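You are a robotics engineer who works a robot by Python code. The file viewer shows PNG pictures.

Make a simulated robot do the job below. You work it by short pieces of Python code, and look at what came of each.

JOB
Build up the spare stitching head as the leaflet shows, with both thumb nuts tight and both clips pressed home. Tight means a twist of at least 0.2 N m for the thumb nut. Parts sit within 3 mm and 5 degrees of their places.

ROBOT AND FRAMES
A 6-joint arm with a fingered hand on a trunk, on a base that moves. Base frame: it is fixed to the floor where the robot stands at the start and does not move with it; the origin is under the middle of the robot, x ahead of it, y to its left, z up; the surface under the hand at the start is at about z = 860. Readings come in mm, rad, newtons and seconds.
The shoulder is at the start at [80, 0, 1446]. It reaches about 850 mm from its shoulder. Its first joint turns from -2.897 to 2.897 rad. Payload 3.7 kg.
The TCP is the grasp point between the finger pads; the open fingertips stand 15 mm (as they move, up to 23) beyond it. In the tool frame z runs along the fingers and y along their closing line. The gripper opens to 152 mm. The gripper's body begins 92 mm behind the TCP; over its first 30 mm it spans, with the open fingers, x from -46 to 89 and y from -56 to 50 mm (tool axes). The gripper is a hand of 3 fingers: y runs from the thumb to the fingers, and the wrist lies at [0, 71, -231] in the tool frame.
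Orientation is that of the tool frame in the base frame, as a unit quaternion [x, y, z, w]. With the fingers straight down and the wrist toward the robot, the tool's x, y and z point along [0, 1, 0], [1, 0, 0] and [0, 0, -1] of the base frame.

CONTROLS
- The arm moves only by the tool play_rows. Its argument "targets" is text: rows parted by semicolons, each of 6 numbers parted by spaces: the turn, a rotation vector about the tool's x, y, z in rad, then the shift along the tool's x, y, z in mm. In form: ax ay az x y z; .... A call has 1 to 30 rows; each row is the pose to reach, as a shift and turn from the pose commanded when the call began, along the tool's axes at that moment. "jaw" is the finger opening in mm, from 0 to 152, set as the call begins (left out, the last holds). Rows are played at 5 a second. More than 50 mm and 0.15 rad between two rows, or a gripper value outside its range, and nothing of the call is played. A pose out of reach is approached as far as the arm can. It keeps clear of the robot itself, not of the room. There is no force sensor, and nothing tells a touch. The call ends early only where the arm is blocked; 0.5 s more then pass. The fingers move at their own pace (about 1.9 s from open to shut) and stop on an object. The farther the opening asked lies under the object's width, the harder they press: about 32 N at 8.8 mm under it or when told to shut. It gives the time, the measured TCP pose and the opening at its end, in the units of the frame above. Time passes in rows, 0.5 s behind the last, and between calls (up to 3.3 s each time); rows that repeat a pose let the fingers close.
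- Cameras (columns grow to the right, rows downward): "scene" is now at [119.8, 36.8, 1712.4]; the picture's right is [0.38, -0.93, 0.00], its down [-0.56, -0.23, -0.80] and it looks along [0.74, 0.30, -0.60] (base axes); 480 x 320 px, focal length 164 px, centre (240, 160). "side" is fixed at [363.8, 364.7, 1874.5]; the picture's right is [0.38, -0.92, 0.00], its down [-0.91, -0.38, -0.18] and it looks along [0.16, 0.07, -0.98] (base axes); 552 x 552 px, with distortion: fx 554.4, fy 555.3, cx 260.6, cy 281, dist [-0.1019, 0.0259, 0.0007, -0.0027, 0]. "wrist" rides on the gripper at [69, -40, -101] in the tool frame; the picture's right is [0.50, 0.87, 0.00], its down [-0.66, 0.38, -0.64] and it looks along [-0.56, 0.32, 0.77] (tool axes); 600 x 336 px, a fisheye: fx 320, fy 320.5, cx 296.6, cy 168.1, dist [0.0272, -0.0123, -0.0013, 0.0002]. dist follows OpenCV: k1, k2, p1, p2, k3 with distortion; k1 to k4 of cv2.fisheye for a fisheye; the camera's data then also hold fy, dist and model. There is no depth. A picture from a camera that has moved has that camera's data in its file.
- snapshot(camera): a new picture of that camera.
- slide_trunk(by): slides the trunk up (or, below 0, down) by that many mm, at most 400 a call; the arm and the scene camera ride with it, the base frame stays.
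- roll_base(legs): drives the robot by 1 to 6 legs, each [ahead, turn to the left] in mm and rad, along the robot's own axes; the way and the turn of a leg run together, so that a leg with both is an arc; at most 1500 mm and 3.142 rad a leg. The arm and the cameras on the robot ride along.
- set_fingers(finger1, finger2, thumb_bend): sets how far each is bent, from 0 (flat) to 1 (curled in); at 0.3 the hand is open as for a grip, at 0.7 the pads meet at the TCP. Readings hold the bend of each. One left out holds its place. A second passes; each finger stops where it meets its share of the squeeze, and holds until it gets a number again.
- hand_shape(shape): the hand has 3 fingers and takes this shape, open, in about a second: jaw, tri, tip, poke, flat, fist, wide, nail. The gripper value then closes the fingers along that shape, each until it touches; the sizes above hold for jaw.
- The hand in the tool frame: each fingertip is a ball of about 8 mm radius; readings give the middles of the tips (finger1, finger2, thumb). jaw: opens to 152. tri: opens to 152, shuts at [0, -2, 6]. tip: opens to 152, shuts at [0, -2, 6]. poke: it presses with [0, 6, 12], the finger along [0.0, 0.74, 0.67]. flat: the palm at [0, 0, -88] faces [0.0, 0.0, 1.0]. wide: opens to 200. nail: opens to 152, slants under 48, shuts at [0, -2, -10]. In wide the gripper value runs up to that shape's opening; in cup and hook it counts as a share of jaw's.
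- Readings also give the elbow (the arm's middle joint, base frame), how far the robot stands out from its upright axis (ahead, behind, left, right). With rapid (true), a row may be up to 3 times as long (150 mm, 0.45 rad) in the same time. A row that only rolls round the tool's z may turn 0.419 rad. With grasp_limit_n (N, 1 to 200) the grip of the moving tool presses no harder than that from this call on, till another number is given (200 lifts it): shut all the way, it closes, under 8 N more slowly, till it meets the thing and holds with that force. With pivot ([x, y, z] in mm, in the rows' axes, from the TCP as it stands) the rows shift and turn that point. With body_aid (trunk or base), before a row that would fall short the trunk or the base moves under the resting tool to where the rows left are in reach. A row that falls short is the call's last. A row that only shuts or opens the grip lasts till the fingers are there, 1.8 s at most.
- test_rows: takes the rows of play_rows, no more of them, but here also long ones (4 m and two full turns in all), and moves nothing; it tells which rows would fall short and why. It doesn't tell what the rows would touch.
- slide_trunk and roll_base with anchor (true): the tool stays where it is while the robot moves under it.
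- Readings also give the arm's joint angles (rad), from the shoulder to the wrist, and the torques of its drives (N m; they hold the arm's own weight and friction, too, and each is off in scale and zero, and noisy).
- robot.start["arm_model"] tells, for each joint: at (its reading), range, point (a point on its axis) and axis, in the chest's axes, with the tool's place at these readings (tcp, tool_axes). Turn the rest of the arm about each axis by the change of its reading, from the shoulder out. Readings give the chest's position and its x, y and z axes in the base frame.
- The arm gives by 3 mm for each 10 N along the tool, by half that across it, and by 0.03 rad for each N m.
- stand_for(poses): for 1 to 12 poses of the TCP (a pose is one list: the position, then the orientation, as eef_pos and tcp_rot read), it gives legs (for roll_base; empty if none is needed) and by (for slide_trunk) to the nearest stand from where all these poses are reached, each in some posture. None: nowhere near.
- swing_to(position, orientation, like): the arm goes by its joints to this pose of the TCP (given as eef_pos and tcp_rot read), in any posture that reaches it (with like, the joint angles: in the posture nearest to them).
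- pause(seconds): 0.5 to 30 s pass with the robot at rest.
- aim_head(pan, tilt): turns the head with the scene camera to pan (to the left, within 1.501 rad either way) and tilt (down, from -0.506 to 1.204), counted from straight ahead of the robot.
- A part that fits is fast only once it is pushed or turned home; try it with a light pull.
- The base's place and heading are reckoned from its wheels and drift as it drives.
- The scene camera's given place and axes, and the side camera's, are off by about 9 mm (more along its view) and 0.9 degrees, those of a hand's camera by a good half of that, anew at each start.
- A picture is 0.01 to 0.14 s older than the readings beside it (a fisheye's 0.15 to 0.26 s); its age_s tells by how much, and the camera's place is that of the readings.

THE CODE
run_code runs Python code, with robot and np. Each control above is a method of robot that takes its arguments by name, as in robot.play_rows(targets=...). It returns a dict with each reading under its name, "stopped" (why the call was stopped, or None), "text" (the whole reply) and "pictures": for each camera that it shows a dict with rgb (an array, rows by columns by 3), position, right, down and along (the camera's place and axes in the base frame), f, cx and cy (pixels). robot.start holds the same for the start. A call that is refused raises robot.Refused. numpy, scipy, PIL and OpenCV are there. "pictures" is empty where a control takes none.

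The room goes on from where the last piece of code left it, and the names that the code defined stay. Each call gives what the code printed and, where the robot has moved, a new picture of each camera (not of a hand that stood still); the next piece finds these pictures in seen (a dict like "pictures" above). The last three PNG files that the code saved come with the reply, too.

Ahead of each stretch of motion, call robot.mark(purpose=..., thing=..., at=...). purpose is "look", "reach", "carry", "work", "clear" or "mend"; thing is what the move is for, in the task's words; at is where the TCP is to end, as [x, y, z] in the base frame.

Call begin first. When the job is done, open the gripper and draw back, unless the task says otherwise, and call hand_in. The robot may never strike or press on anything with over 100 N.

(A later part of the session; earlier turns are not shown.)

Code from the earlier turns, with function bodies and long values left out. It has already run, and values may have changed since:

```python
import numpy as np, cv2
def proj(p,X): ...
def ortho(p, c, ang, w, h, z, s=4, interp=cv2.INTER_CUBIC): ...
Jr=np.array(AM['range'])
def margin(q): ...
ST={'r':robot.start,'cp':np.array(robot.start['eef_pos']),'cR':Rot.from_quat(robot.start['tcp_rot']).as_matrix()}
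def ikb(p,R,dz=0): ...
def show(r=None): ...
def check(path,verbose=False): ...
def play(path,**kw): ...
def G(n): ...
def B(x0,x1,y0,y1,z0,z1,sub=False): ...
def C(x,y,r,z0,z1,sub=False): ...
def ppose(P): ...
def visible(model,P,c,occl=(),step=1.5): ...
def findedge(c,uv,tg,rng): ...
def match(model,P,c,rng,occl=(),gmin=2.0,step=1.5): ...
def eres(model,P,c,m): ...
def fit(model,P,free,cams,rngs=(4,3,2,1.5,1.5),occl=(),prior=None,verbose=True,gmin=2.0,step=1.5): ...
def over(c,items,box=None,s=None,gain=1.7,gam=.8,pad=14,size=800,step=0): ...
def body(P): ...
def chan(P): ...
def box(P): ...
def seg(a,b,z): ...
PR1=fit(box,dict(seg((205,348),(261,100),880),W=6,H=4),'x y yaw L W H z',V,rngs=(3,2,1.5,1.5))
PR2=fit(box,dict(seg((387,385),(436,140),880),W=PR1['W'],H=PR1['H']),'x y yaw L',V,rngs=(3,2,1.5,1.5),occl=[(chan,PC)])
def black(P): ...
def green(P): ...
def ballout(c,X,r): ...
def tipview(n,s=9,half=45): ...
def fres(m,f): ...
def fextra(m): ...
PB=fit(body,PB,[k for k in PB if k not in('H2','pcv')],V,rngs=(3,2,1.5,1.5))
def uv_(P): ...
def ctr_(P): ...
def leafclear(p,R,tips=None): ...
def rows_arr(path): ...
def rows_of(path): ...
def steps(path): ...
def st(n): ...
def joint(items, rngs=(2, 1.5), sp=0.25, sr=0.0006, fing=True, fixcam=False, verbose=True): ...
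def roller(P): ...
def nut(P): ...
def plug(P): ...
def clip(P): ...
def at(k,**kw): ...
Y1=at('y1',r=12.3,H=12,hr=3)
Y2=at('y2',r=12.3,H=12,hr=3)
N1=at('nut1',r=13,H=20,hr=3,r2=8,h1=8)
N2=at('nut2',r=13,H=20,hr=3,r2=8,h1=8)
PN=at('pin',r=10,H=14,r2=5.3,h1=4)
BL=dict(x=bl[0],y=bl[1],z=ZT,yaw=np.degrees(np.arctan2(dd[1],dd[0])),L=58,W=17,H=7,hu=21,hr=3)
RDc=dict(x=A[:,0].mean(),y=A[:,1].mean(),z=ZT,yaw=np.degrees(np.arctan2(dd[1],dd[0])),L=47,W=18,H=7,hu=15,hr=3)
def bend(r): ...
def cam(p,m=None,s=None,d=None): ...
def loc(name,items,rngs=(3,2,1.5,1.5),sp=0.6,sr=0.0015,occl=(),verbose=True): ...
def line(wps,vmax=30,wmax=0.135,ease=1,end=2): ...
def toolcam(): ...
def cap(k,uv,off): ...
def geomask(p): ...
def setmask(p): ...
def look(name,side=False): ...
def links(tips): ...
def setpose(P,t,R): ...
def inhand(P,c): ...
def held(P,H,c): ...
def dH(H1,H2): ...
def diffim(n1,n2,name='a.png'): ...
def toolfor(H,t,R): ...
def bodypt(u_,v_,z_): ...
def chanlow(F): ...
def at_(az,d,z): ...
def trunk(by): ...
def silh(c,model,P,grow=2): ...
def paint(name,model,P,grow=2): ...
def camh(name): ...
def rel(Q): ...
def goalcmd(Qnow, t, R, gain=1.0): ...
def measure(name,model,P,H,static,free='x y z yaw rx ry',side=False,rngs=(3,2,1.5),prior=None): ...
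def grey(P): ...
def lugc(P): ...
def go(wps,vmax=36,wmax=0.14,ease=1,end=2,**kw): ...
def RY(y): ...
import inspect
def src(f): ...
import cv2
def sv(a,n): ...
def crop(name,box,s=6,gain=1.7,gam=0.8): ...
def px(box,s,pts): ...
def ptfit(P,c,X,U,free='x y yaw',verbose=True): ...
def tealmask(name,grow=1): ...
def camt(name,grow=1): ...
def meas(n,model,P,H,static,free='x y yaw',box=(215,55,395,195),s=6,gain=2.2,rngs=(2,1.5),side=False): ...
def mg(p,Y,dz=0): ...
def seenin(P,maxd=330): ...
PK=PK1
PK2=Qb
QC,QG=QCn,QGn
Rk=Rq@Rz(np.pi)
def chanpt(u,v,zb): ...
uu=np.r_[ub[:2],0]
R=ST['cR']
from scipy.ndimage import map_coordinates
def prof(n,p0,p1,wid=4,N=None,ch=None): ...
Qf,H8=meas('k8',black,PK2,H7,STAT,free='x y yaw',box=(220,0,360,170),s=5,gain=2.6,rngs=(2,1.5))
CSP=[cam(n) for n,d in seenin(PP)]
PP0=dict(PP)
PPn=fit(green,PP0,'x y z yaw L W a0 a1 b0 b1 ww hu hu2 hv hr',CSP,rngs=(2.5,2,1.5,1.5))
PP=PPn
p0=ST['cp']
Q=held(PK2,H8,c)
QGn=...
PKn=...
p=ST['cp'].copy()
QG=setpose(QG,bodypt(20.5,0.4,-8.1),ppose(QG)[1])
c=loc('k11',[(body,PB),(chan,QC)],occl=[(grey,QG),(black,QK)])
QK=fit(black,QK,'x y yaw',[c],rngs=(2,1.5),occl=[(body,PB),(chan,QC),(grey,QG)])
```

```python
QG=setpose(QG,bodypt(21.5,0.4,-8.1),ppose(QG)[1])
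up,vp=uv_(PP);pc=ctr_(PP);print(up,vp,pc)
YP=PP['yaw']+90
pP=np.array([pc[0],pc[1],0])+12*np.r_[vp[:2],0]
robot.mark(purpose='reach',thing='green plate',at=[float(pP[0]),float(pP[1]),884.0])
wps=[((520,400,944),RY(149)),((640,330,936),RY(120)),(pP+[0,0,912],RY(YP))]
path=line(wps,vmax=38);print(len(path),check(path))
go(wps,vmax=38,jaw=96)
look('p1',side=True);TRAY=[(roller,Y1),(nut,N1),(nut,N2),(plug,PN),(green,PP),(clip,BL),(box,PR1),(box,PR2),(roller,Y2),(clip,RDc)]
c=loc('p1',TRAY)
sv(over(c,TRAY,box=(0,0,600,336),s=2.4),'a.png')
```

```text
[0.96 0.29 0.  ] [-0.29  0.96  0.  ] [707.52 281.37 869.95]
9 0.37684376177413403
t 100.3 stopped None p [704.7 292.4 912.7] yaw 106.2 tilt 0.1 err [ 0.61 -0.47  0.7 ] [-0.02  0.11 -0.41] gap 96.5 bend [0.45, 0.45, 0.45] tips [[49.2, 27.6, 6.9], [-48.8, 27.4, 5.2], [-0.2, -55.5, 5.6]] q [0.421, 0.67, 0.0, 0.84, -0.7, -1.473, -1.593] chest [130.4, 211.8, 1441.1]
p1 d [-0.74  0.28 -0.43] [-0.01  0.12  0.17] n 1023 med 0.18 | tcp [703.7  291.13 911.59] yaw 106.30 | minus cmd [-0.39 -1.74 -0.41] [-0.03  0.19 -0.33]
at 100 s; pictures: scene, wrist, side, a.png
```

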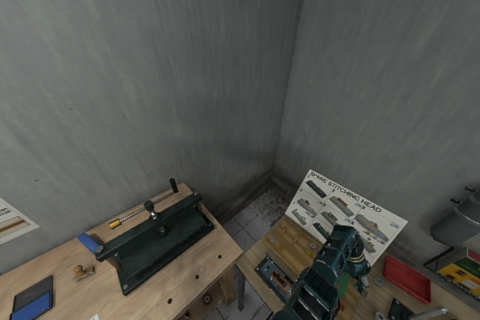

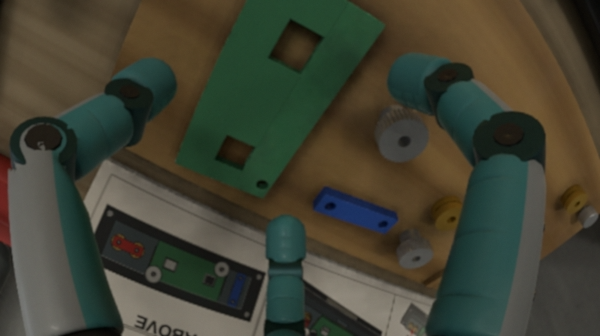

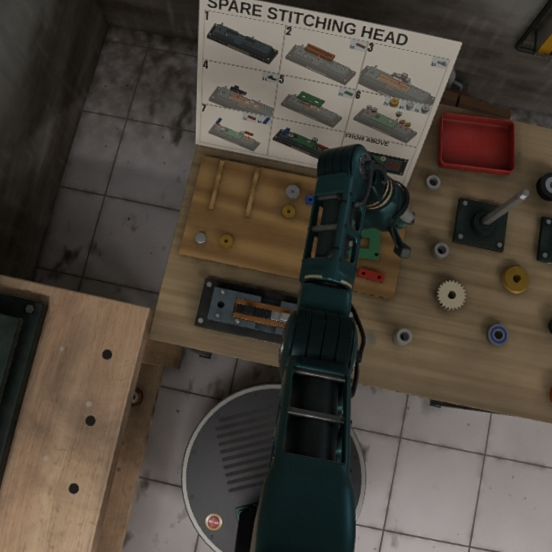

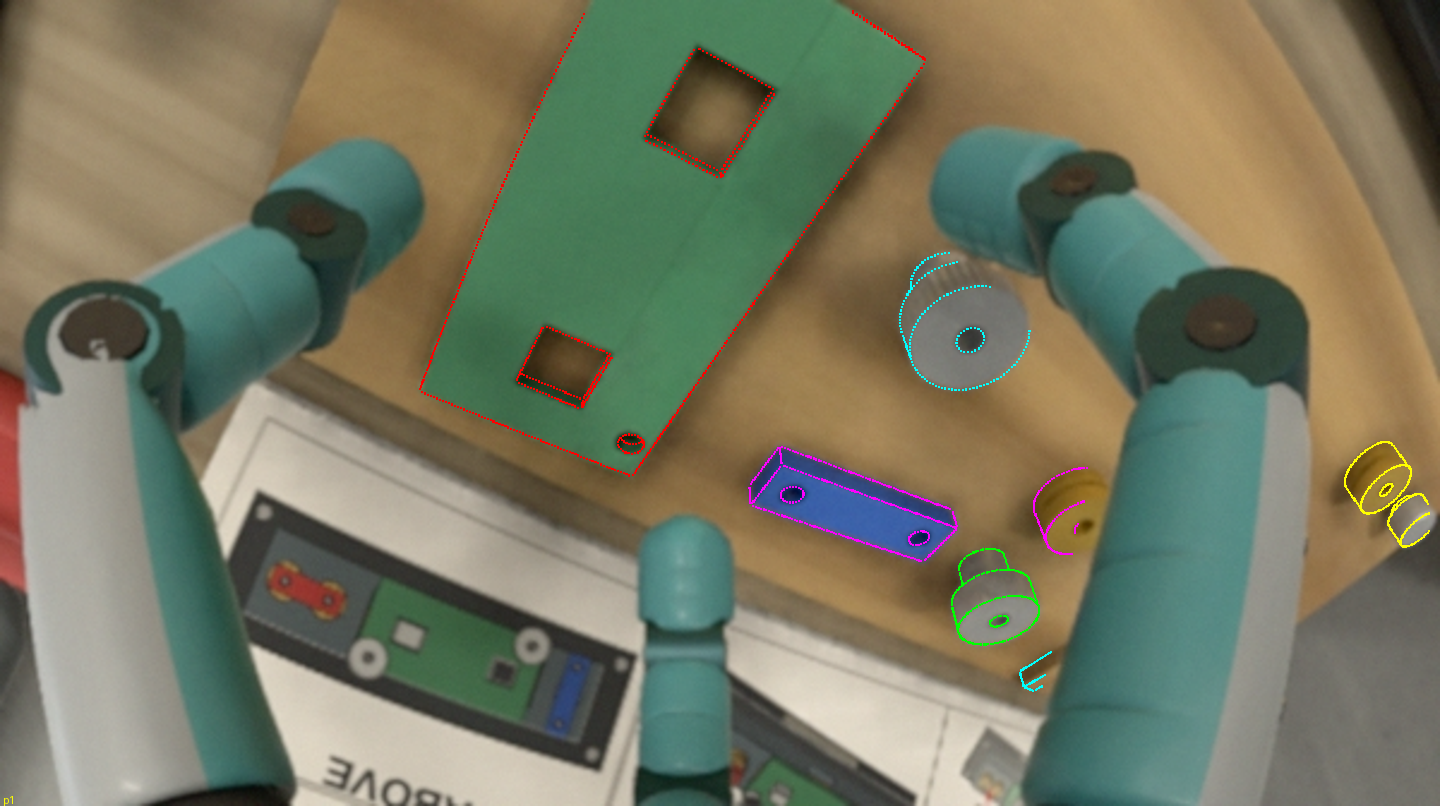

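```python
def green2(P):
    l=P['L']/2;w=P['W']/2;H=P['H'];z0=H-P['T']
    return [B(-l,l,-w,w,z0,H),B(P['a0'],P['a1'],-P['ww']/2,P['ww']/2,z0,H,True),B(P['b0'],P['b1'],-P['ww']/2,P['ww']/2,z0,H,True),C(P['hu'],P['hv'],P['hr'],z0,H,True),C(-P['hu2'],-P['hv'],P['hr'],z0,H,True)]
Pt=dict(PP);Pt['T']=4.0
Pt=fit(green2,Pt,'x y z yaw T L W a0 a1 b0 b1 ww hu hu2 hv hr',[cam(n) for n in ['over1','tray1','turn1','k1','k2','p1']],rngs=(2,1.5,1.5))
for k in PP: PP[k]=Pt[k]
PP['z']=Pt['z']+Pt['H']-Pt['T'];PP['H']=Pt['T'];print(PP['z'],PP['H'])
c=cam('p1');off=c['tp']-ST['cp'];pc=ctr_(PP)
p=np.array([pc[0],pc[1],884.6])+12.3*np.r_[vp[:2],0]-np.array([0.7,0.7,0])*off;R=RY(YP+0.3)
path=line([(p,R)],vmax=11,ease=1,end=2);print(len(path),check(path))
play(path,jaw=92);show()
look('p2');c=loc('p2',TRAY)
sv(over(c,TRAY,box=(0,0,600,336),s=2.4),'a.png')
```

```text
green2 x=707.58(0.06) y=281.44(0.03) z=869.99(0.04) yaw=16.58(0.04) T=4.51(0.08) L=122.07(0.10) W=57.99(0.05) a0=28.14(0.15) a1=46.69(0.11) b0=-41.29(0.09) b1=-20.44(0.07) ww=17.19(0.08) hu=50.87(0.16) hu2=50.36(0.14) hv=23.63(0.11) hr=3.41(0.07) | [('over1', 244, 0.17), ('tray1', 262, 0.16), ('turn1', 249, 0.14), ('k1', 241, 0.15), ('k2', 319, 0.15), ('p1', 364, 0.16)]
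868.9782323423427 4.513404637177244
4 0.5668970709537231
t 101.3 stopped None p [703.2 293.9 885.5] yaw 106.7 tilt 0.0 err [-1.13 -0.55  0.9 ] [ 0.    0.   -0.24] gap 91.9 bend [0.46, 0.46, 0.46] tips [[46.5, 27.0, 6.3], [-46.8, 27.1, 5.6], [-0.3, -54.3, 5.8]] q [0.417, 0.709, 0.0, 0.661, -0.714, -1.361, -1.508] chest [130.1, 211.8, 1441.1]
p2 d [-0.08  0.36  1.26] [-0.09  0.05 -0.02] n 880 med 0.18 | tcp [704.25 291.86 887.12] yaw 106.76 | minus cmd [-0.08 -2.58  2.52] [-0.09  0.21 -0.17]
at 101 s; pictures: scene, wrist, side, a.png
```

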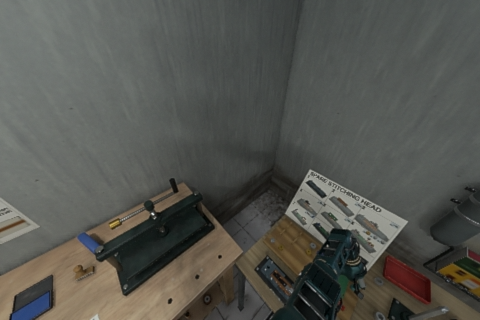

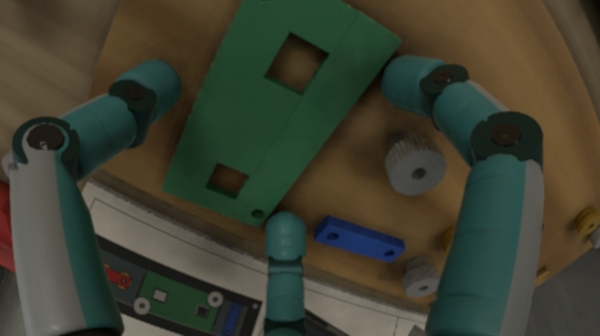

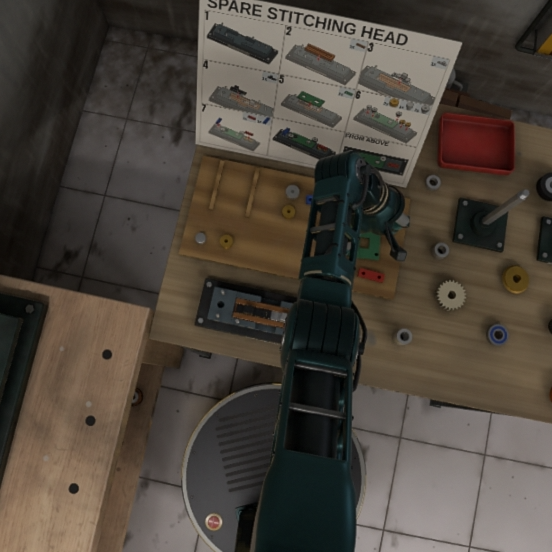

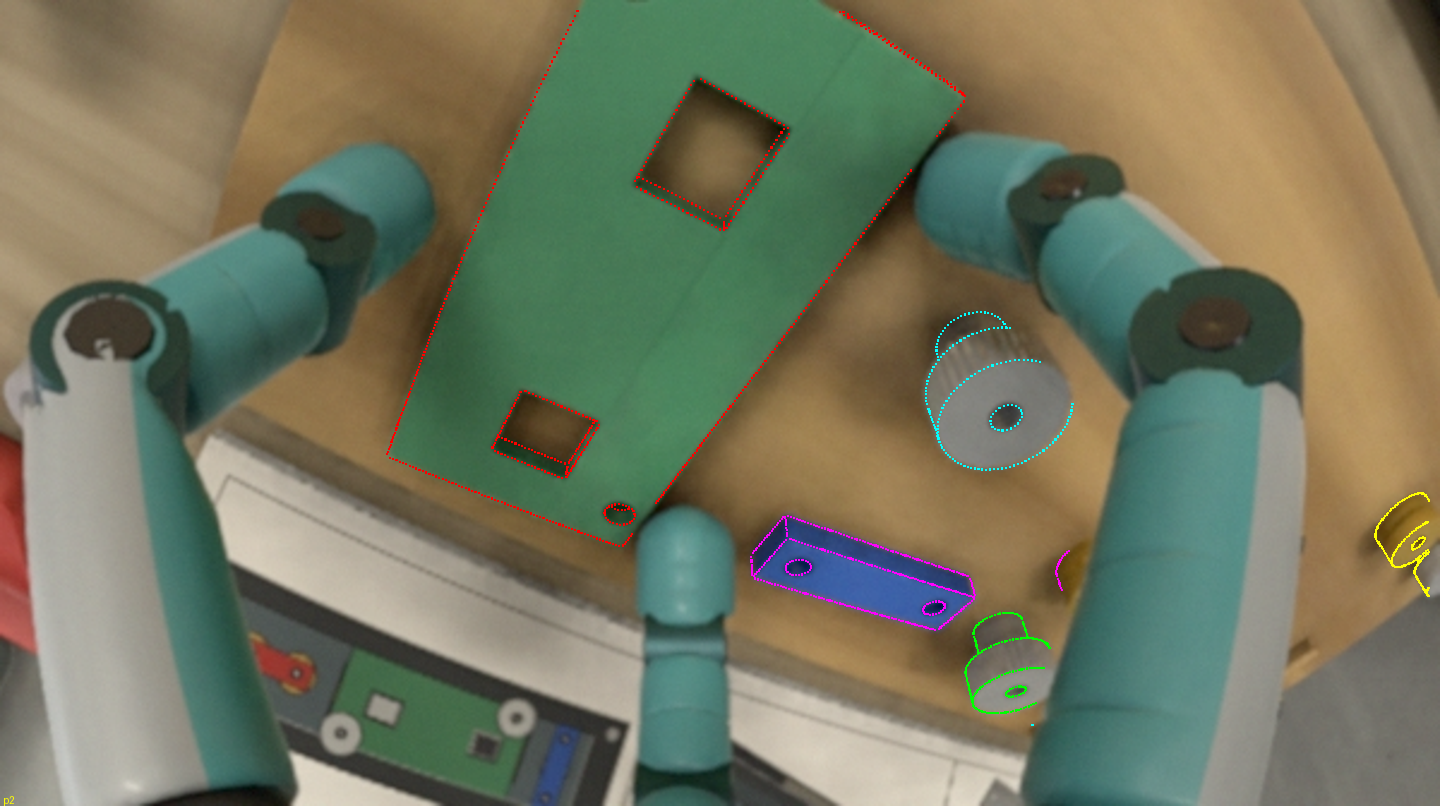

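```python
p=ST['cp']+[0,0,-3.0]+1.2*np.r_[vp[:2],0];R=ST['cR']
play([(p,R)]);show()
look('p3');c=loc('p3',TRAY)
print(c['tR'].T@(np.r_[pc[:2],873.5]-c['tp']))
sv(np.concatenate([crop(n,(100,40,460,260),2.5) for n in ['p2','p3']],0),'a.png')
```

```text
t 102.0 stopped None p [703.7 293.6 885.7] yaw 106.7 tilt 0.1 err [-0.29 -2.    4.1 ] [ 0.11  0.02 -0.24] gap 91.8 bend [0.46, 0.46, 0.46] tips [[46.5, 27.0, 6.3], [-45.4, 27.4, 5.7], [-0.3, -54.3, 5.8]] q [0.417, 0.719, 0.0, 0.637, -0.716, -1.351, -1.499] chest [130.4, 211.6, 1439.5]
p3 d [ 0.11  0.13 -0.96] [-0.07  0.04 -0.03] n 861 med 0.17 | tcp [704.3  292.11 885.27] yaw 106.72 | minus cmd [ 0.31 -3.49  3.67] [-0.07  0.11 -0.2 ]
[ -0.1  -11.15  11.78]
at 102 s; pictures: scene, wrist, side, a.png
```

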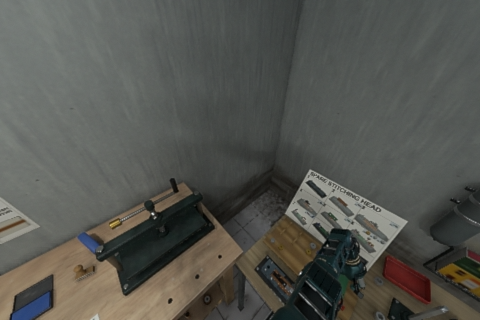

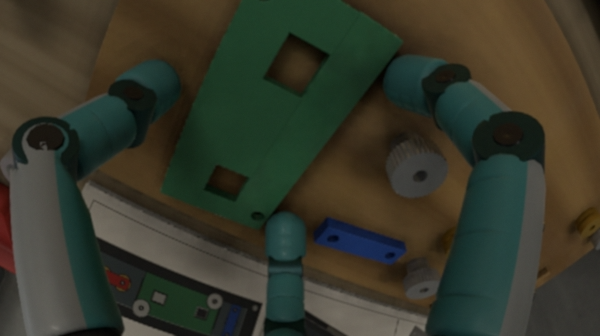

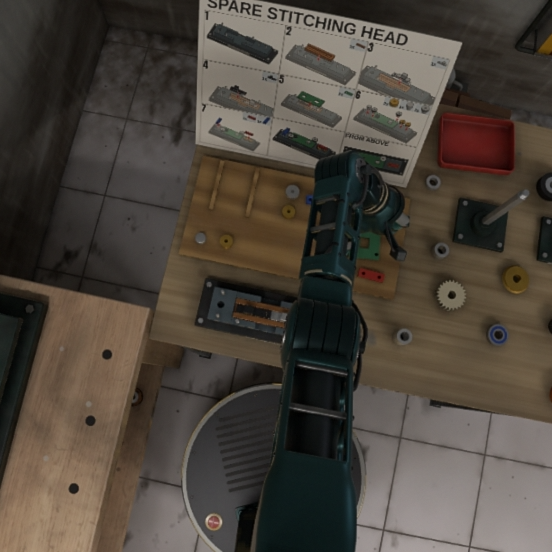

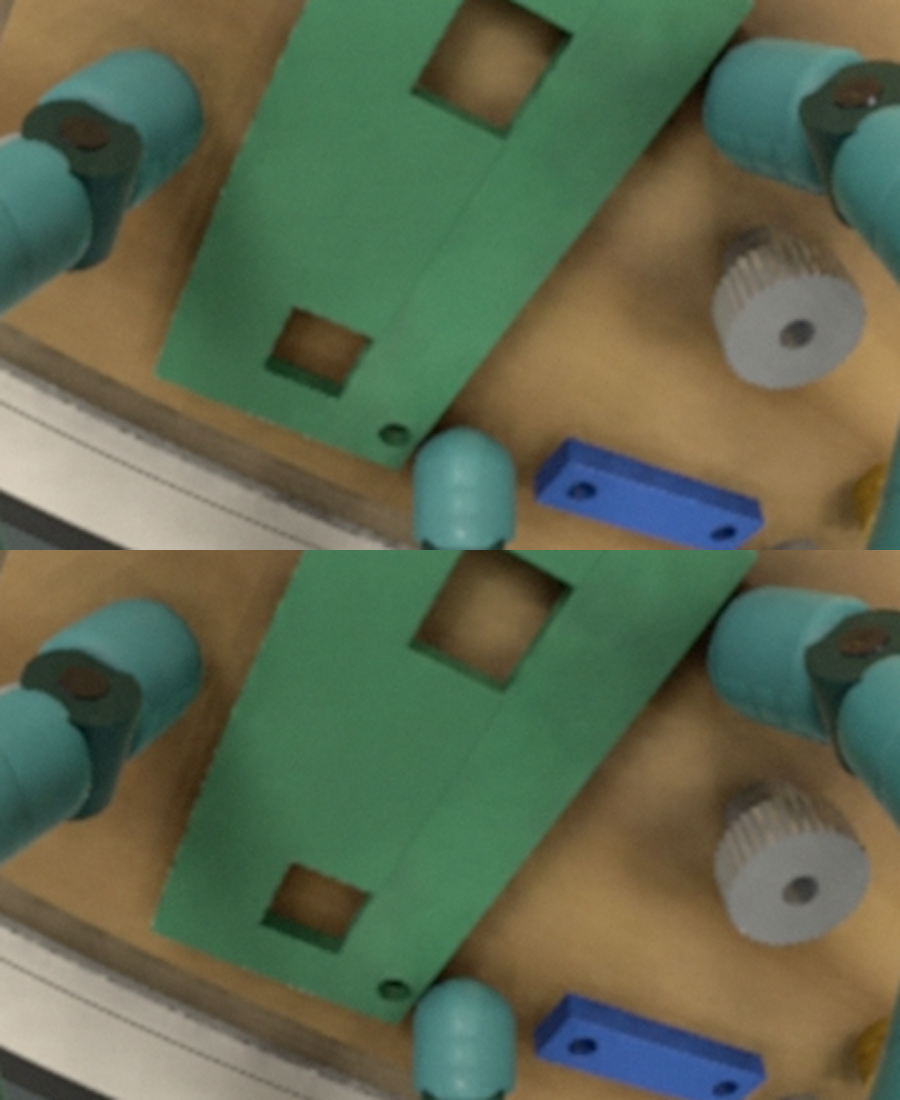

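```python
p=ST['cp'];play([(p,R)]*3,jaw=68,grasp_limit_n=20);show()
look('p4');paint('p4',green,PP,4);TR2=[t for t in TRAY if t[0] is not green];c=loc('p4',TR2)
def camg(name):
    # finger mask for a green part: geometric mask only
    c=cam(name);c['fm']=G(name).get('fm0',G(name)['fm']);return c
PP['rx']=0.;PP['ry']=0.
Qp=fit(green,PP,'x y z yaw rx ry',[camg('p4')],rngs=(5,3,2,1.5))
sv(over(camg('p4'),[(green,Qp)],box=(100,0,460,260),s=3),'a.png');sv(crop('p4',(100,0,460,260),3),'b.png')
```

```text
t 103.2 stopped None p [703.  295.8 885.7] yaw 106.7 tilt 0.1 err [-0.99  0.2   4.1 ] [ 0.02 -0.11 -0.24] gap 72.8 bend [0.52, 0.52, 0.5] tips [[37.3, 21.2, 5.8], [-36.5, 21.4, 4.8], [-0.7, -44.7, 5.8]] q [0.414, 0.717, 0.0, 0.637, -0.716, -1.353, -1.494] chest [131.6, 213.4, 1438.6]
p4 d [0.01 0.27 0.01] [-0.03  0.05 -0.03] n 435 med 0.19 | tcp [704.52 294.12 885.14] yaw 106.68 | minus cmd [ 0.53 -1.48  3.54] [-0.09 -0.03 -0.24]
green x=707.06(0.06) y=282.13(0.05) z=869.29(0.12) yaw=16.49(0.06) rx=0.04(0.23) ry=0.03(0.10) | [('p4', 320, 0.16)]
at 103 s; pictures: scene, wrist, side, a.png, b.png
```

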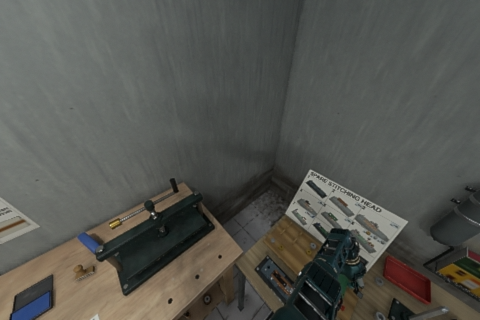

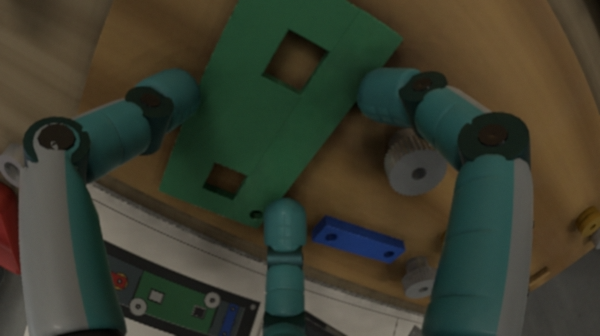

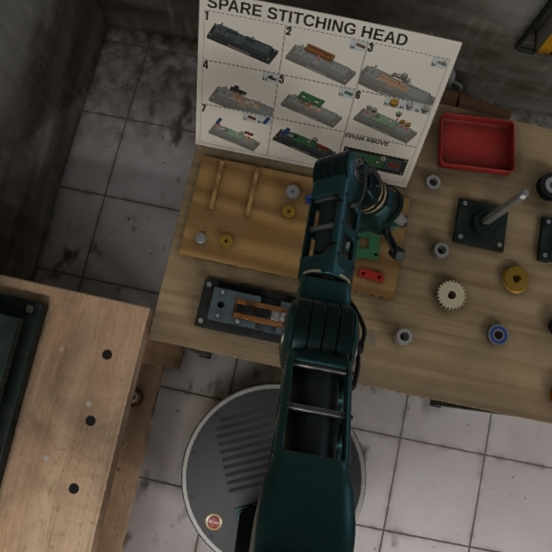

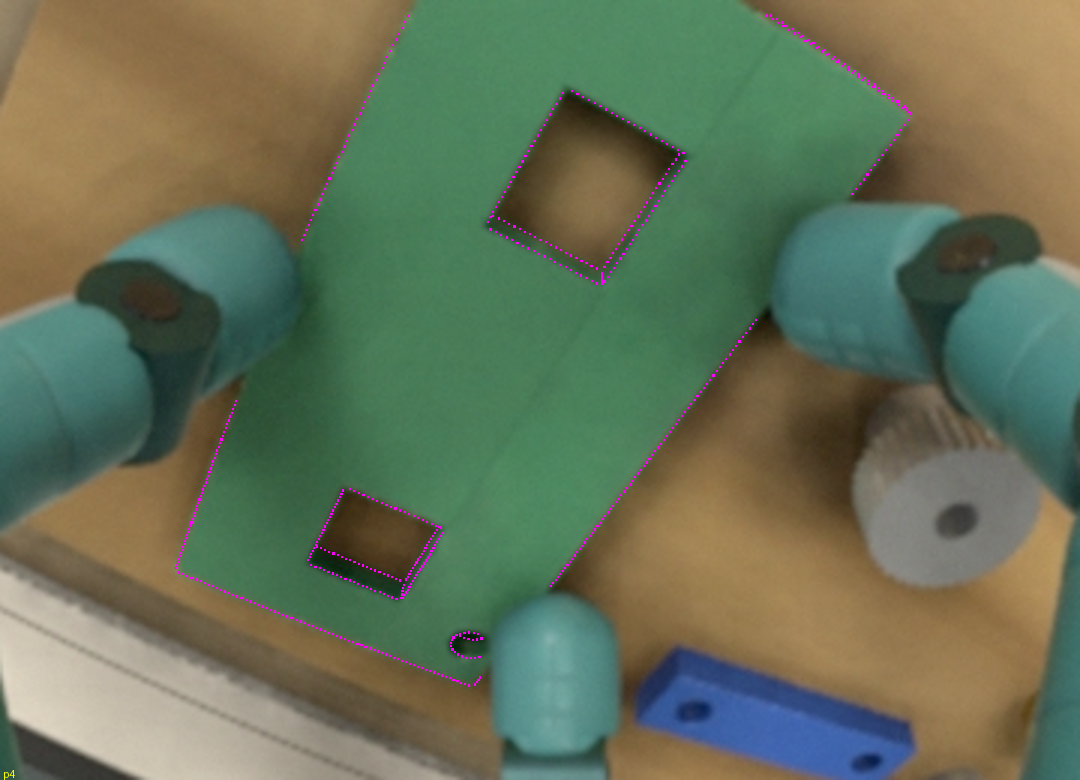

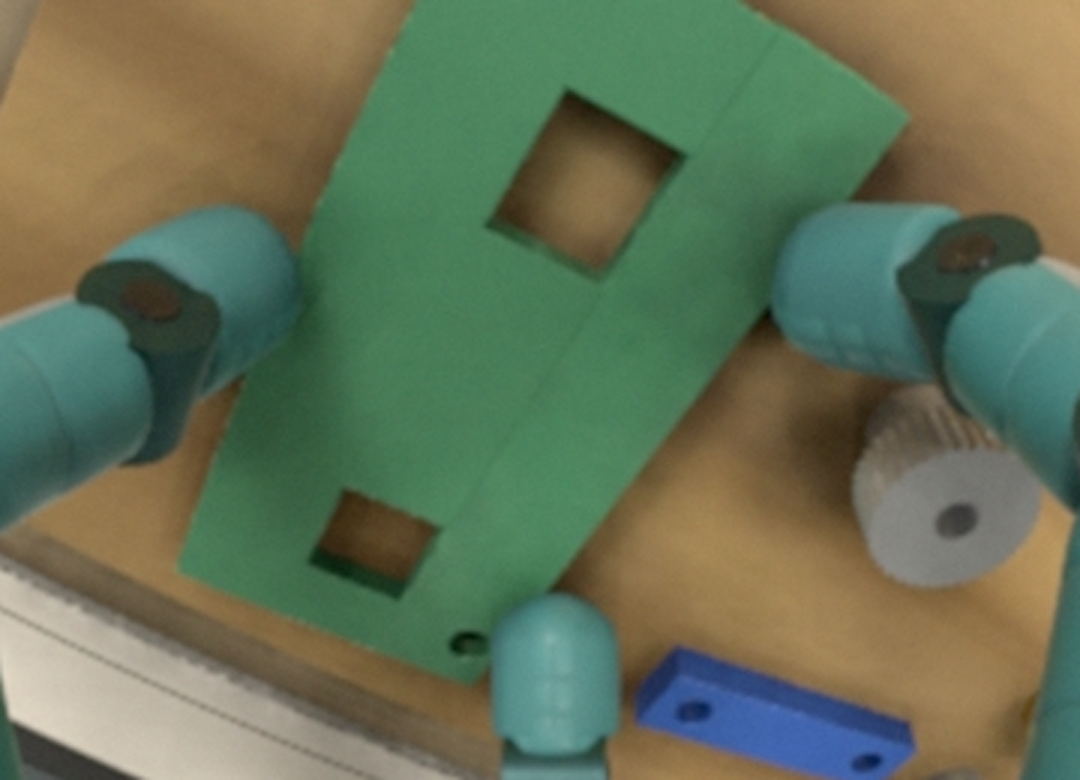

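```python
HP=inhand(Qp,cam('p4'))
robot.mark(purpose='carry',thing='green plate',at=[468.4,385.7,912.0])
p=ST['cp'];play([(p+[0,0,3],R),(p+[0,0,7],R),(p+[0,0,12],R)]);show()
look('p5');paint('p5',green,PP,8);c=loc('p5',TR2)
Qp5=fit(green,held(PP,HP,c),'x y z yaw rx ry',[camg('p5')],rngs=(8,5,3,2,1.5));print(dH(HP,inhand(Qp5,c)))
sv(over(camg('p5'),[(green,Qp5)],box=(100,0,460,260),s=3),'a.png')
```

```text
t 104.3 stopped None p [700.9 295.4 893.7] yaw 106.7 tilt 0.0 err [-3.09 -0.2   0.1 ] [ 0.    0.   -0.24] gap 66.4 bend [0.53, 0.53, 0.52] tips [[34.7, 20.8, 6.3], [-35.4, 20.2, 6.0], [0.4, -41.8, 5.8]] q [0.414, 0.691, 0.0, 0.724, -0.709, -1.401, -1.536] chest [130.8, 212.4, 1439.8]
p5 d [0.67 0.19 0.7 ] [-0.01  0.03 -0.01] n 461 med 0.15 | tcp [703.75 293.57 893.75] yaw 106.62 | minus cmd [-0.24 -2.03  0.15] [-0.12  0.07 -0.3 ]
green x=707.50(0.08) y=279.74(0.07) z=872.38(0.22) yaw=16.12(0.09) rx=5.10(0.37) ry=-6.22(0.22) | [('p5', 248, 0.29)]
(array([ 0.68, -2.11, -5.53]), array([ 5.05, -6.37, -0.3 ]))
at 104 s; pictures: scene, wrist, side, a.png
```

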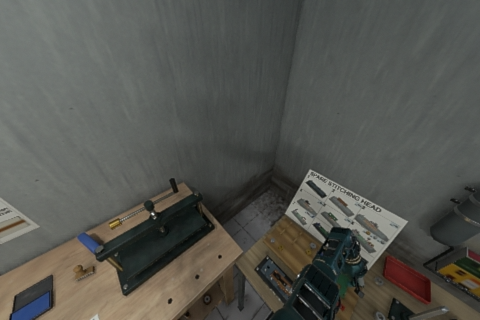

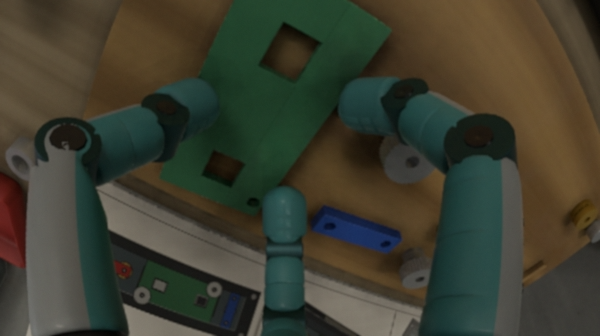

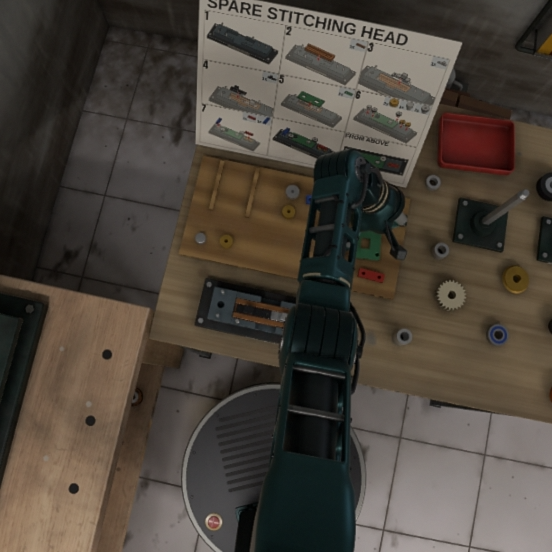

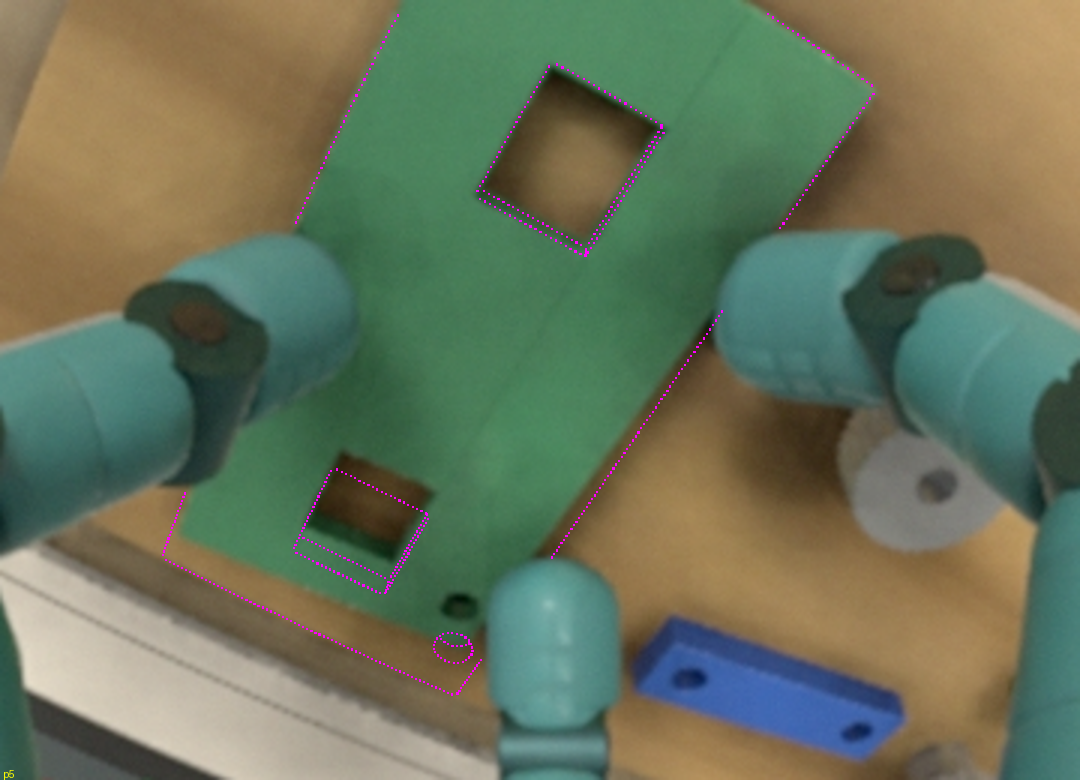

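```python
print(G('p5')['read']['fingertips'] if 'fingertips' in G('p5')['read'] else G('p5')['read'])
c=camg('p5');PPb=fit(green,PP,'x y yaw',[c],rngs=(5,3,2,1.5))
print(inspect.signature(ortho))
def orthoim(c,z,x0,x1,y0,y1,s=2.0,gain=1.8):
    xs=np.arange(x1,x0,-1/s);ys=np.arange(y1,y0,-1/s);X,Y=np.meshgrid(xs,ys,indexing='ij')
    U=proj(c,np.c_[X.ravel(),Y.ravel(),np.full(X.size,z)]).reshape(X.shape+(2,)).astype(np.float32)
    a=cv2.remap(c['rgb'],U[...,0],U[...,1],cv2.INTER_CUBIC).astype(float);a=np.ascontiguousarray(np.clip(255*np.clip(a*gain/255,0,1)**0.8,0,255).astype(np.uint8))
    for x in range(int(np.ceil(x0/50))*50,x1,50):
        cv2.line(a,(0,int((x1-x)*s)),(12,int((x1-x)*s)),(255,255,0),1);cv2.putText(a,str(x),(14,int((x1-x)*s)+4),0,0.4,(255,255,0))
        for y in range(int(np.ceil(y0/50))*50,y1,50): cv2.drawMarker(a,(int((y1-y)*s),int((x1-x)*s)),(255,255,0),0,5,1)
    for y in range(int(np.ceil(y0/50))*50,y1,50): cv2.putText(a,str(y),(int((y1-y)*s)-10,12),0,0.4,(255,255,0))
    return a
sv(orthoim(cam('k9b_s'),866,500,900,0,420,2.4),'a.png')
sv(orthoim(cam('p1'),868.8,580,860,100,380,3),'b.png')
look('p6',True)
```

```text
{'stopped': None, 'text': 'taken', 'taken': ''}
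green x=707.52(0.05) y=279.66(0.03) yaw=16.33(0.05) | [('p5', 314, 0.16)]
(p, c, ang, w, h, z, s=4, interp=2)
at 104 s; pictures: a.png, b.png
```

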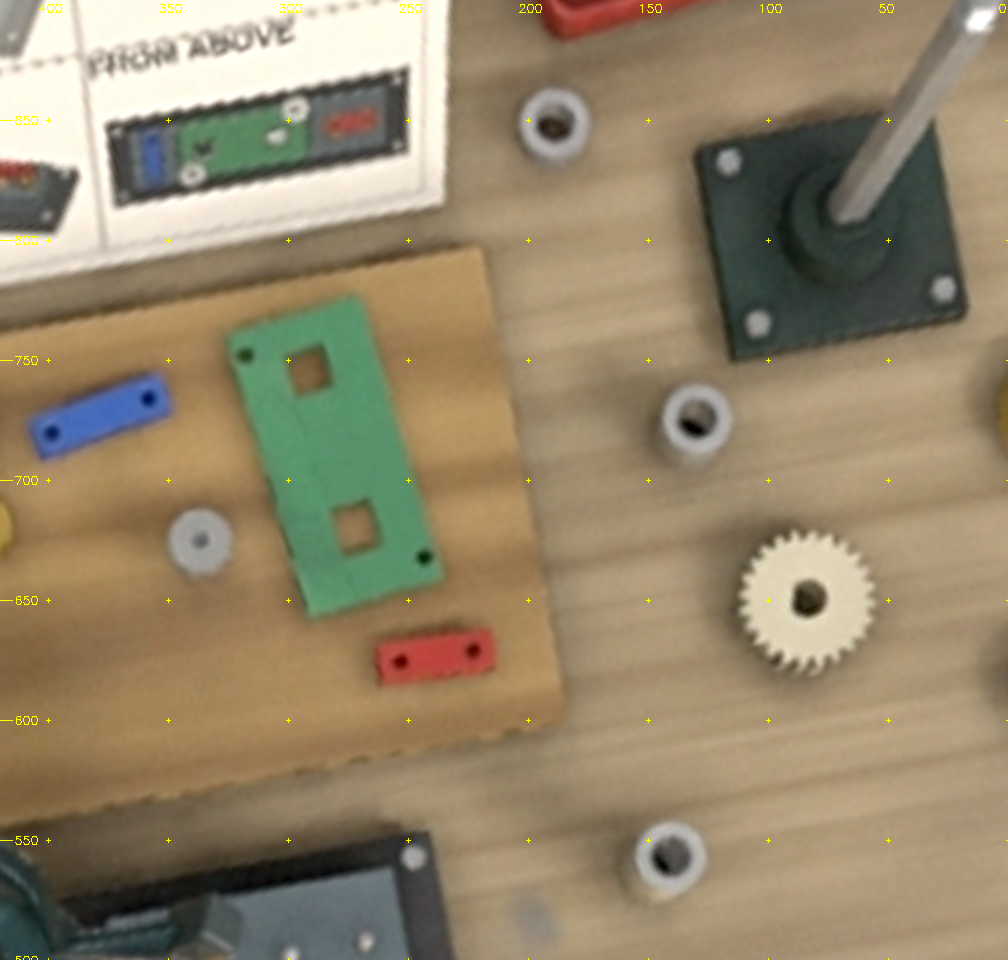

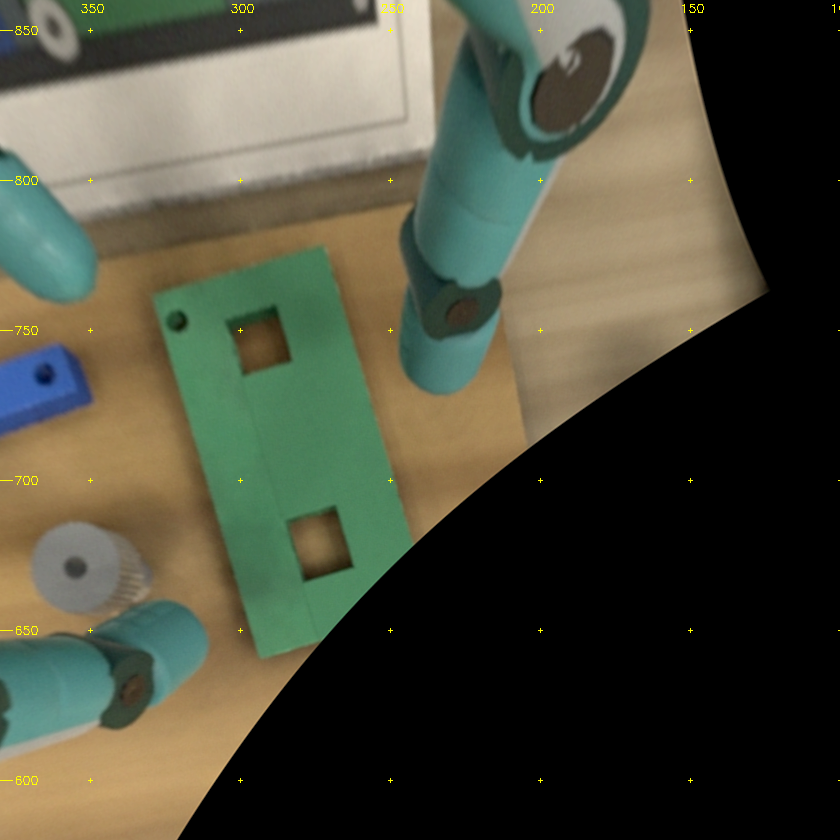

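```python
print(Jr)
es=np.array([np.cos(np.radians(10)),np.sin(np.radians(10))]);ed=np.array([es[1],-es[0]]);E0=np.array([599,184.5]);s0=E0@es
def sd(s,d): return E0+(s-s0)*es+d*ed
def tosd(xy): xy=np.array(xy)[:2];return np.array([xy@es,(xy-E0)@ed])
print(tosd(ctr_(PPb)))
for dz in(0,-30,-60):
    print('dz',dz)
    for Y in(160,170,175,180,185,190,195):
        xy=sd(773,-4);q=ikb(np.r_[xy,885],RY(Y),dz);print(Y,None if q is None else (np.round(q,2),round(margin(q),2)))
    for Y in(100,):
        xy=sd(785,33)
        for z in(877,900,935):
            q=ikb(np.r_[xy,z],RY(Y),dz);print('P',Y,z,None if q is None else (np.round(q,2),round(margin(q),2)))
for dz in(0,20,38):
    print(dz,[mg(np.r_[bodypt(36.6,0,0)[:2],z],100.5,dz) for z in(912,924,930,935,940)])
```

```text
[[-2.86  2.86]
 [-1.15  2.16]
 [ 0.    0.  ]
 [ 0.03  2.57]
 [-2.86  2.86]
 [-2.01  0.96]
 [-3.    3.  ]]
[745.33 -74.87]
dz 0
160 (array([ 0.66,  0.64,  0.  ,  0.8 , -0.28, -0.78, -2.7 ]), np.float64(0.3))
170 (array([ 0.69,  0.62,  0.  ,  0.82, -0.1 , -0.75, -2.98]), np.float64(0.02))
175 (array([ 0.7 ,  0.62,  0.  ,  0.83, -0.01, -0.75, -3.13]), np.float64(-0.13))
180 (array([ 0.71,  0.62,  0.  ,  0.82,  0.09, -0.75,  3.01]), np.float64(-0.01))
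185 (array([ 0.73,  0.63,  0.  ,  0.82,  0.18, -0.76,  2.86]), np.float64(0.14))
190 (array([ 0.74,  0.63,  0.  ,  0.8 ,  0.27, -0.78,  2.72]), np.float64(0.28))
195 (array([ 0.75,  0.64,  0.  ,  0.78,  0.35, -0.8 ,  2.59]), np.float64(0.41))
P 100 877 None
P 100 900 None
P 100 935 None
dz -30
160 (array([ 0.66,  0.61,  0.  ,  0.97, -0.25, -0.92, -2.75]), np.float64(0.25))
170 (array([ 0.69,  0.6 ,  0.  ,  0.99, -0.09, -0.89, -3.  ]), np.float64(-0.0))
175 (array([ 0.7 ,  0.59,  0.  ,  0.99, -0.01, -0.89, -3.13]), np.float64(-0.13))
180 (array([ 0.71,  0.6 ,  0.  ,  0.99,  0.08, -0.89,  3.02]), np.float64(-0.02))
185 (array([ 0.73,  0.6 ,  0.  ,  0.98,  0.16, -0.9 ,  2.9 ]), np.float64(0.11))
190 (array([ 0.74,  0.61,  0.  ,  0.97,  0.24, -0.91,  2.77]), np.float64(0.23))
195 (array([ 0.75,  0.61,  0.  ,  0.95,  0.31, -0.93,  2.65]), np.float64(0.35))
P 100 877 None
P 100 900 None
P 100 935 None
dz -60
160 (array([ 0.66,  0.6 ,  0.  ,  1.1 , -0.23, -1.03, -2.78]), np.float64(0.22))
170 (array([ 0.69,  0.59,  0.  ,  1.12, -0.08, -1.01, -3.01]), np.float64(-0.01))
175 (array([ 0.7 ,  0.59,  0.  ,  1.12, -0.01, -1.01, -3.13]), np.float64(-0.13))
180 (array([ 0.71,  0.59,  0.  ,  1.12,  0.07, -1.01,  3.03]), np.float64(-0.03))
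185 (array([ 0.73,  0.59,  0.  ,  1.11,  0.14, -1.02,  2.92]), np.float64(0.08))
190 (array([ 0.74,  0.6 ,  0.  ,  1.1 ,  0.22, -1.03,  2.8 ]), np.float64(0.2))
195 (array([ 0.75,  0.61,  0.  ,  1.09,  0.29, -1.05,  2.69]), np.float64(0.31))
P 100 877 None
P 100 900 None
P 100 935 (array([ 0.64,  0.94,  0.  ,  0.6 , -0.69, -1.43, -1.7 ]), np.float64(0.57))
0 [-0.0, -0.04, -0.05, -0.07, -0.08]
20 [0.05, 0.02, 0.0, -0.01, -0.03]
38 [0.1, 0.07, 0.05, 0.04, 0.02]
at 104 s; pictures: none, as the robot has not moved
```

```python
PP=dict(PPb);up,vp=uv_(PP);pc=ctr_(PP)
t0=pc+27*up
for dz in(-90,-110,-130,-150,-170):
    print(dz,'start',[mg([t0[0],t0[1],z],PP['yaw']+60,dz) for z in(885,895)],'mid',mg(np.r_[sd(785,-55),885],120,dz),'end',[mg(np.r_[sd(785,-31),z],160,dz) for z in(885,900)],'P',[mg(np.r_[sd(785,34),z],100,dz) for z in(876,900,935)],'now',mg(ST['cp'],106.9,dz))
# tray edge from the wrist pictures
for n in['p1','p2','p3','p4','p5']:
    c=cam(n);o=[]
    for s_ in np.arange(715,790,8.):
        X=np.array([np.r_[sd(s_,d_),868.8] for d_ in np.arange(-5,5.01,0.2)]);U=proj(c,X)
        if U.min()<2 or G(n)['fm'][np.clip(U[:,1].round().astype(int),0,335),U[:,0].round().astype(int)].any(): continue
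        im=cv2.GaussianBlur(G(n)['rgb'].astype(np.float32),(0,0),0.9);v=np.stack([map_coordinates(im[...,k],[U[:,1],U[:,0]],order=3) for k in range(3)],1)
        s=v[:,2]/v[:,0];g=np.gradient(s);o.append((int(s_),round(-5+0.2*int(np.argmax(g)),1)))
    print(n,o)
```

```text
-90 start [-9, 0.31] mid 0.61 end [0.26, 0.24] P [-9, 0.53, 0.48] now 0.32
-110 start [0.24, 0.2] mid 0.55 end [0.24, 0.23] P [0.5, 0.52, 0.42] now 0.27
-130 start [0.16, 0.12] mid 0.49 end [0.22, 0.21] P [0.54, 0.46, 0.37] now 0.22
-150 start [0.09, 0.06] mid 0.44 end [0.21, 0.19] P [0.47, 0.4, 0.32] now 0.17
-170 start [0.03, 0.01] mid 0.39 end [0.19, 0.18] P [0.42, 0.35, 0.28] now 0.13
p1 [(747, 0.6), (755, 0.6), (763, 0.0), (771, -0.6)]
p2 [(739, -0.2), (747, 0.2), (755, 0.0), (763, -0.8)]
p3 [(739, 0.0), (747, 0.4), (755, -1.0), (763, -0.4)]
p4 [(739, 0.2), (747, 0.6), (755, -0.4), (763, -0.2), (771, -0.6), (779, -0.6)]
p5 [(739, 0.2), (747, 0.6), (755, -1.0), (763, -0.4), (771, -0.4), (779, -0.6), (787, -0.8)]
at 104 s; pictures: none, as the robot has not moved
```

```python
robot.mark(purpose='mend',thing='green plate',at=[float(t0[0]),float(t0[1]),885.0])
go([(ST['cp']+[7,-2,12],RY(101))],vmax=12,ease=0,end=1,jaw=80)
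r=robot.slide_trunk(by=-115,anchor=True);ST['r']=r;show()
```

```text
t 105.0 stopped None p [709.  293.1 907. ] yaw 100.8 tilt 0.1 err [-1.99 -0.5   1.4 ] [-0.01  0.11 -0.22] gap 79.8 bend [0.49, 0.49, 0.49] tips [[41.7, 23.8, 5.5], [-41.7, 23.5, 6.3], [-0.3, -48.3, 5.9]] q [0.419, 0.745, 0.0, 0.672, -0.703, -1.464, -1.461] chest [131.2, 212.3, 1439.8]
t 107.2 stopped None p [708.2 293.4 907.7] yaw 100.9 tilt 0.1 err [-2.79 -0.2   2.1 ] [-0.01  0.11 -0.09] gap 79.9 bend [0.49, 0.49, 0.49] tips [[41.7, 23.8, 5.5], [-41.7, 23.5, 6.3], [-0.3, -48.3, 5.9]] q [0.419, 0.717, 0.0, 1.168, -0.726, -1.82, -1.768] chest [131.2, 211.6, 1325.3]
at 107 s; pictures: scene, wrist, side
```

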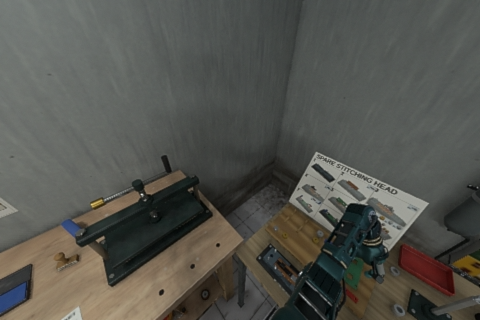

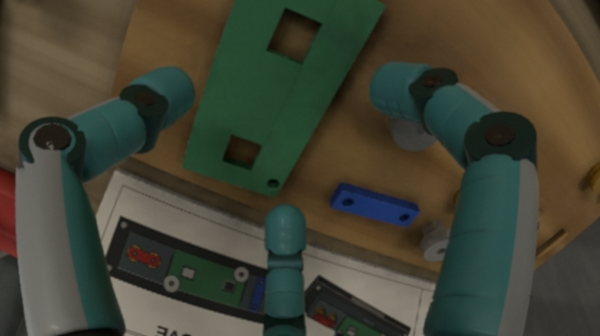

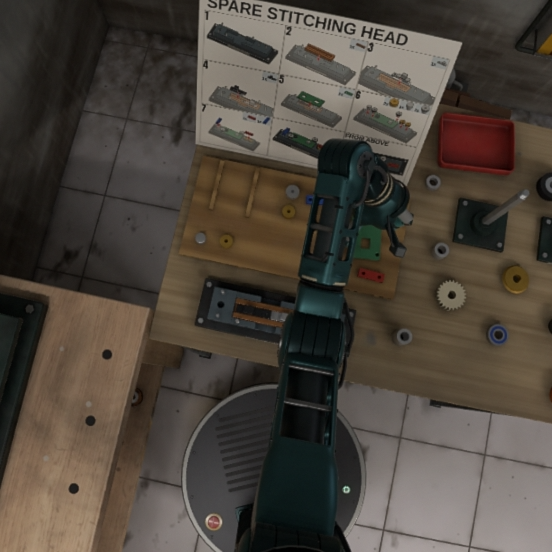

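```python
TRAY=[(roller,Y1),(nut,N1),(nut,N2),(plug,PN),(green,PP),(clip,BL),(box,PR1),(box,PR2),(roller,Y2),(clip,RDc)];TR2=[t for t in TRAY if t[0] is not green]
look('p7');c=loc('p7',TRAY);off=c['tp']-ST['cp']
Y0=PP['yaw']+60;pS=np.array([t0[0],t0[1],886.0])-np.array([0.7,0.7,0.5])*off
robot.mark(purpose='reach',thing='green plate',at=[float(t0[0]),float(t0[1]),886.0])
wps=[(pS+[0,0,10],RY(Y0+0.3)),(pS,RY(Y0+0.3))]
path=line(wps,vmax=14,ease=1,end=1);print(len(path),check(path))
go(wps,vmax=14,ease=1,end=1,jaw=76)
look('p8');c=loc('p8',TRAY);print(c['tR'].T@(pc-c['tp']))
sv(over(c,TRAY,box=(0,0,600,336),s=2.4),'a.png')
```

```text
p7 d [ 0.43 -0.44 -1.34] [ 0.    0.03 -0.04] n 702 med 0.16 | tcp [709.49 291.59 907.22] yaw 100.77 | minus cmd [-1.5  -2.    1.62] [-0.09  0.09 -0.23]
5 0.17350790153101503
t 108.7 stopped None p [733.2 288.6 887.4] yaw 76.6 tilt 0.3 err [-1.28 -0.05  2.21] [-0.24 -0.09 -0.07] gap 76.0 bend [0.5, 0.5, 0.5] tips [[39.7, 23.3, 6.6], [-40.6, 23.3, 5.7], [0.1, -46.4, 6.6]] q [0.447, 0.972, 0.0, 0.564, -0.654, -1.803, -1.227] chest [131.1, 211.6, 1325.4]
p8 d [-0.55 -0.02  0.37] [-0.02  0.01  0.04] n 708 med 0.28 | tcp [733.11 286.35 886.78] yaw 76.45 | minus cmd [-1.36 -2.3   1.59] [-0.26  0.01 -0.18]
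[ 23.33 -12.42  17.83]
at 109 s; pictures: scene, wrist, side, a.png
```

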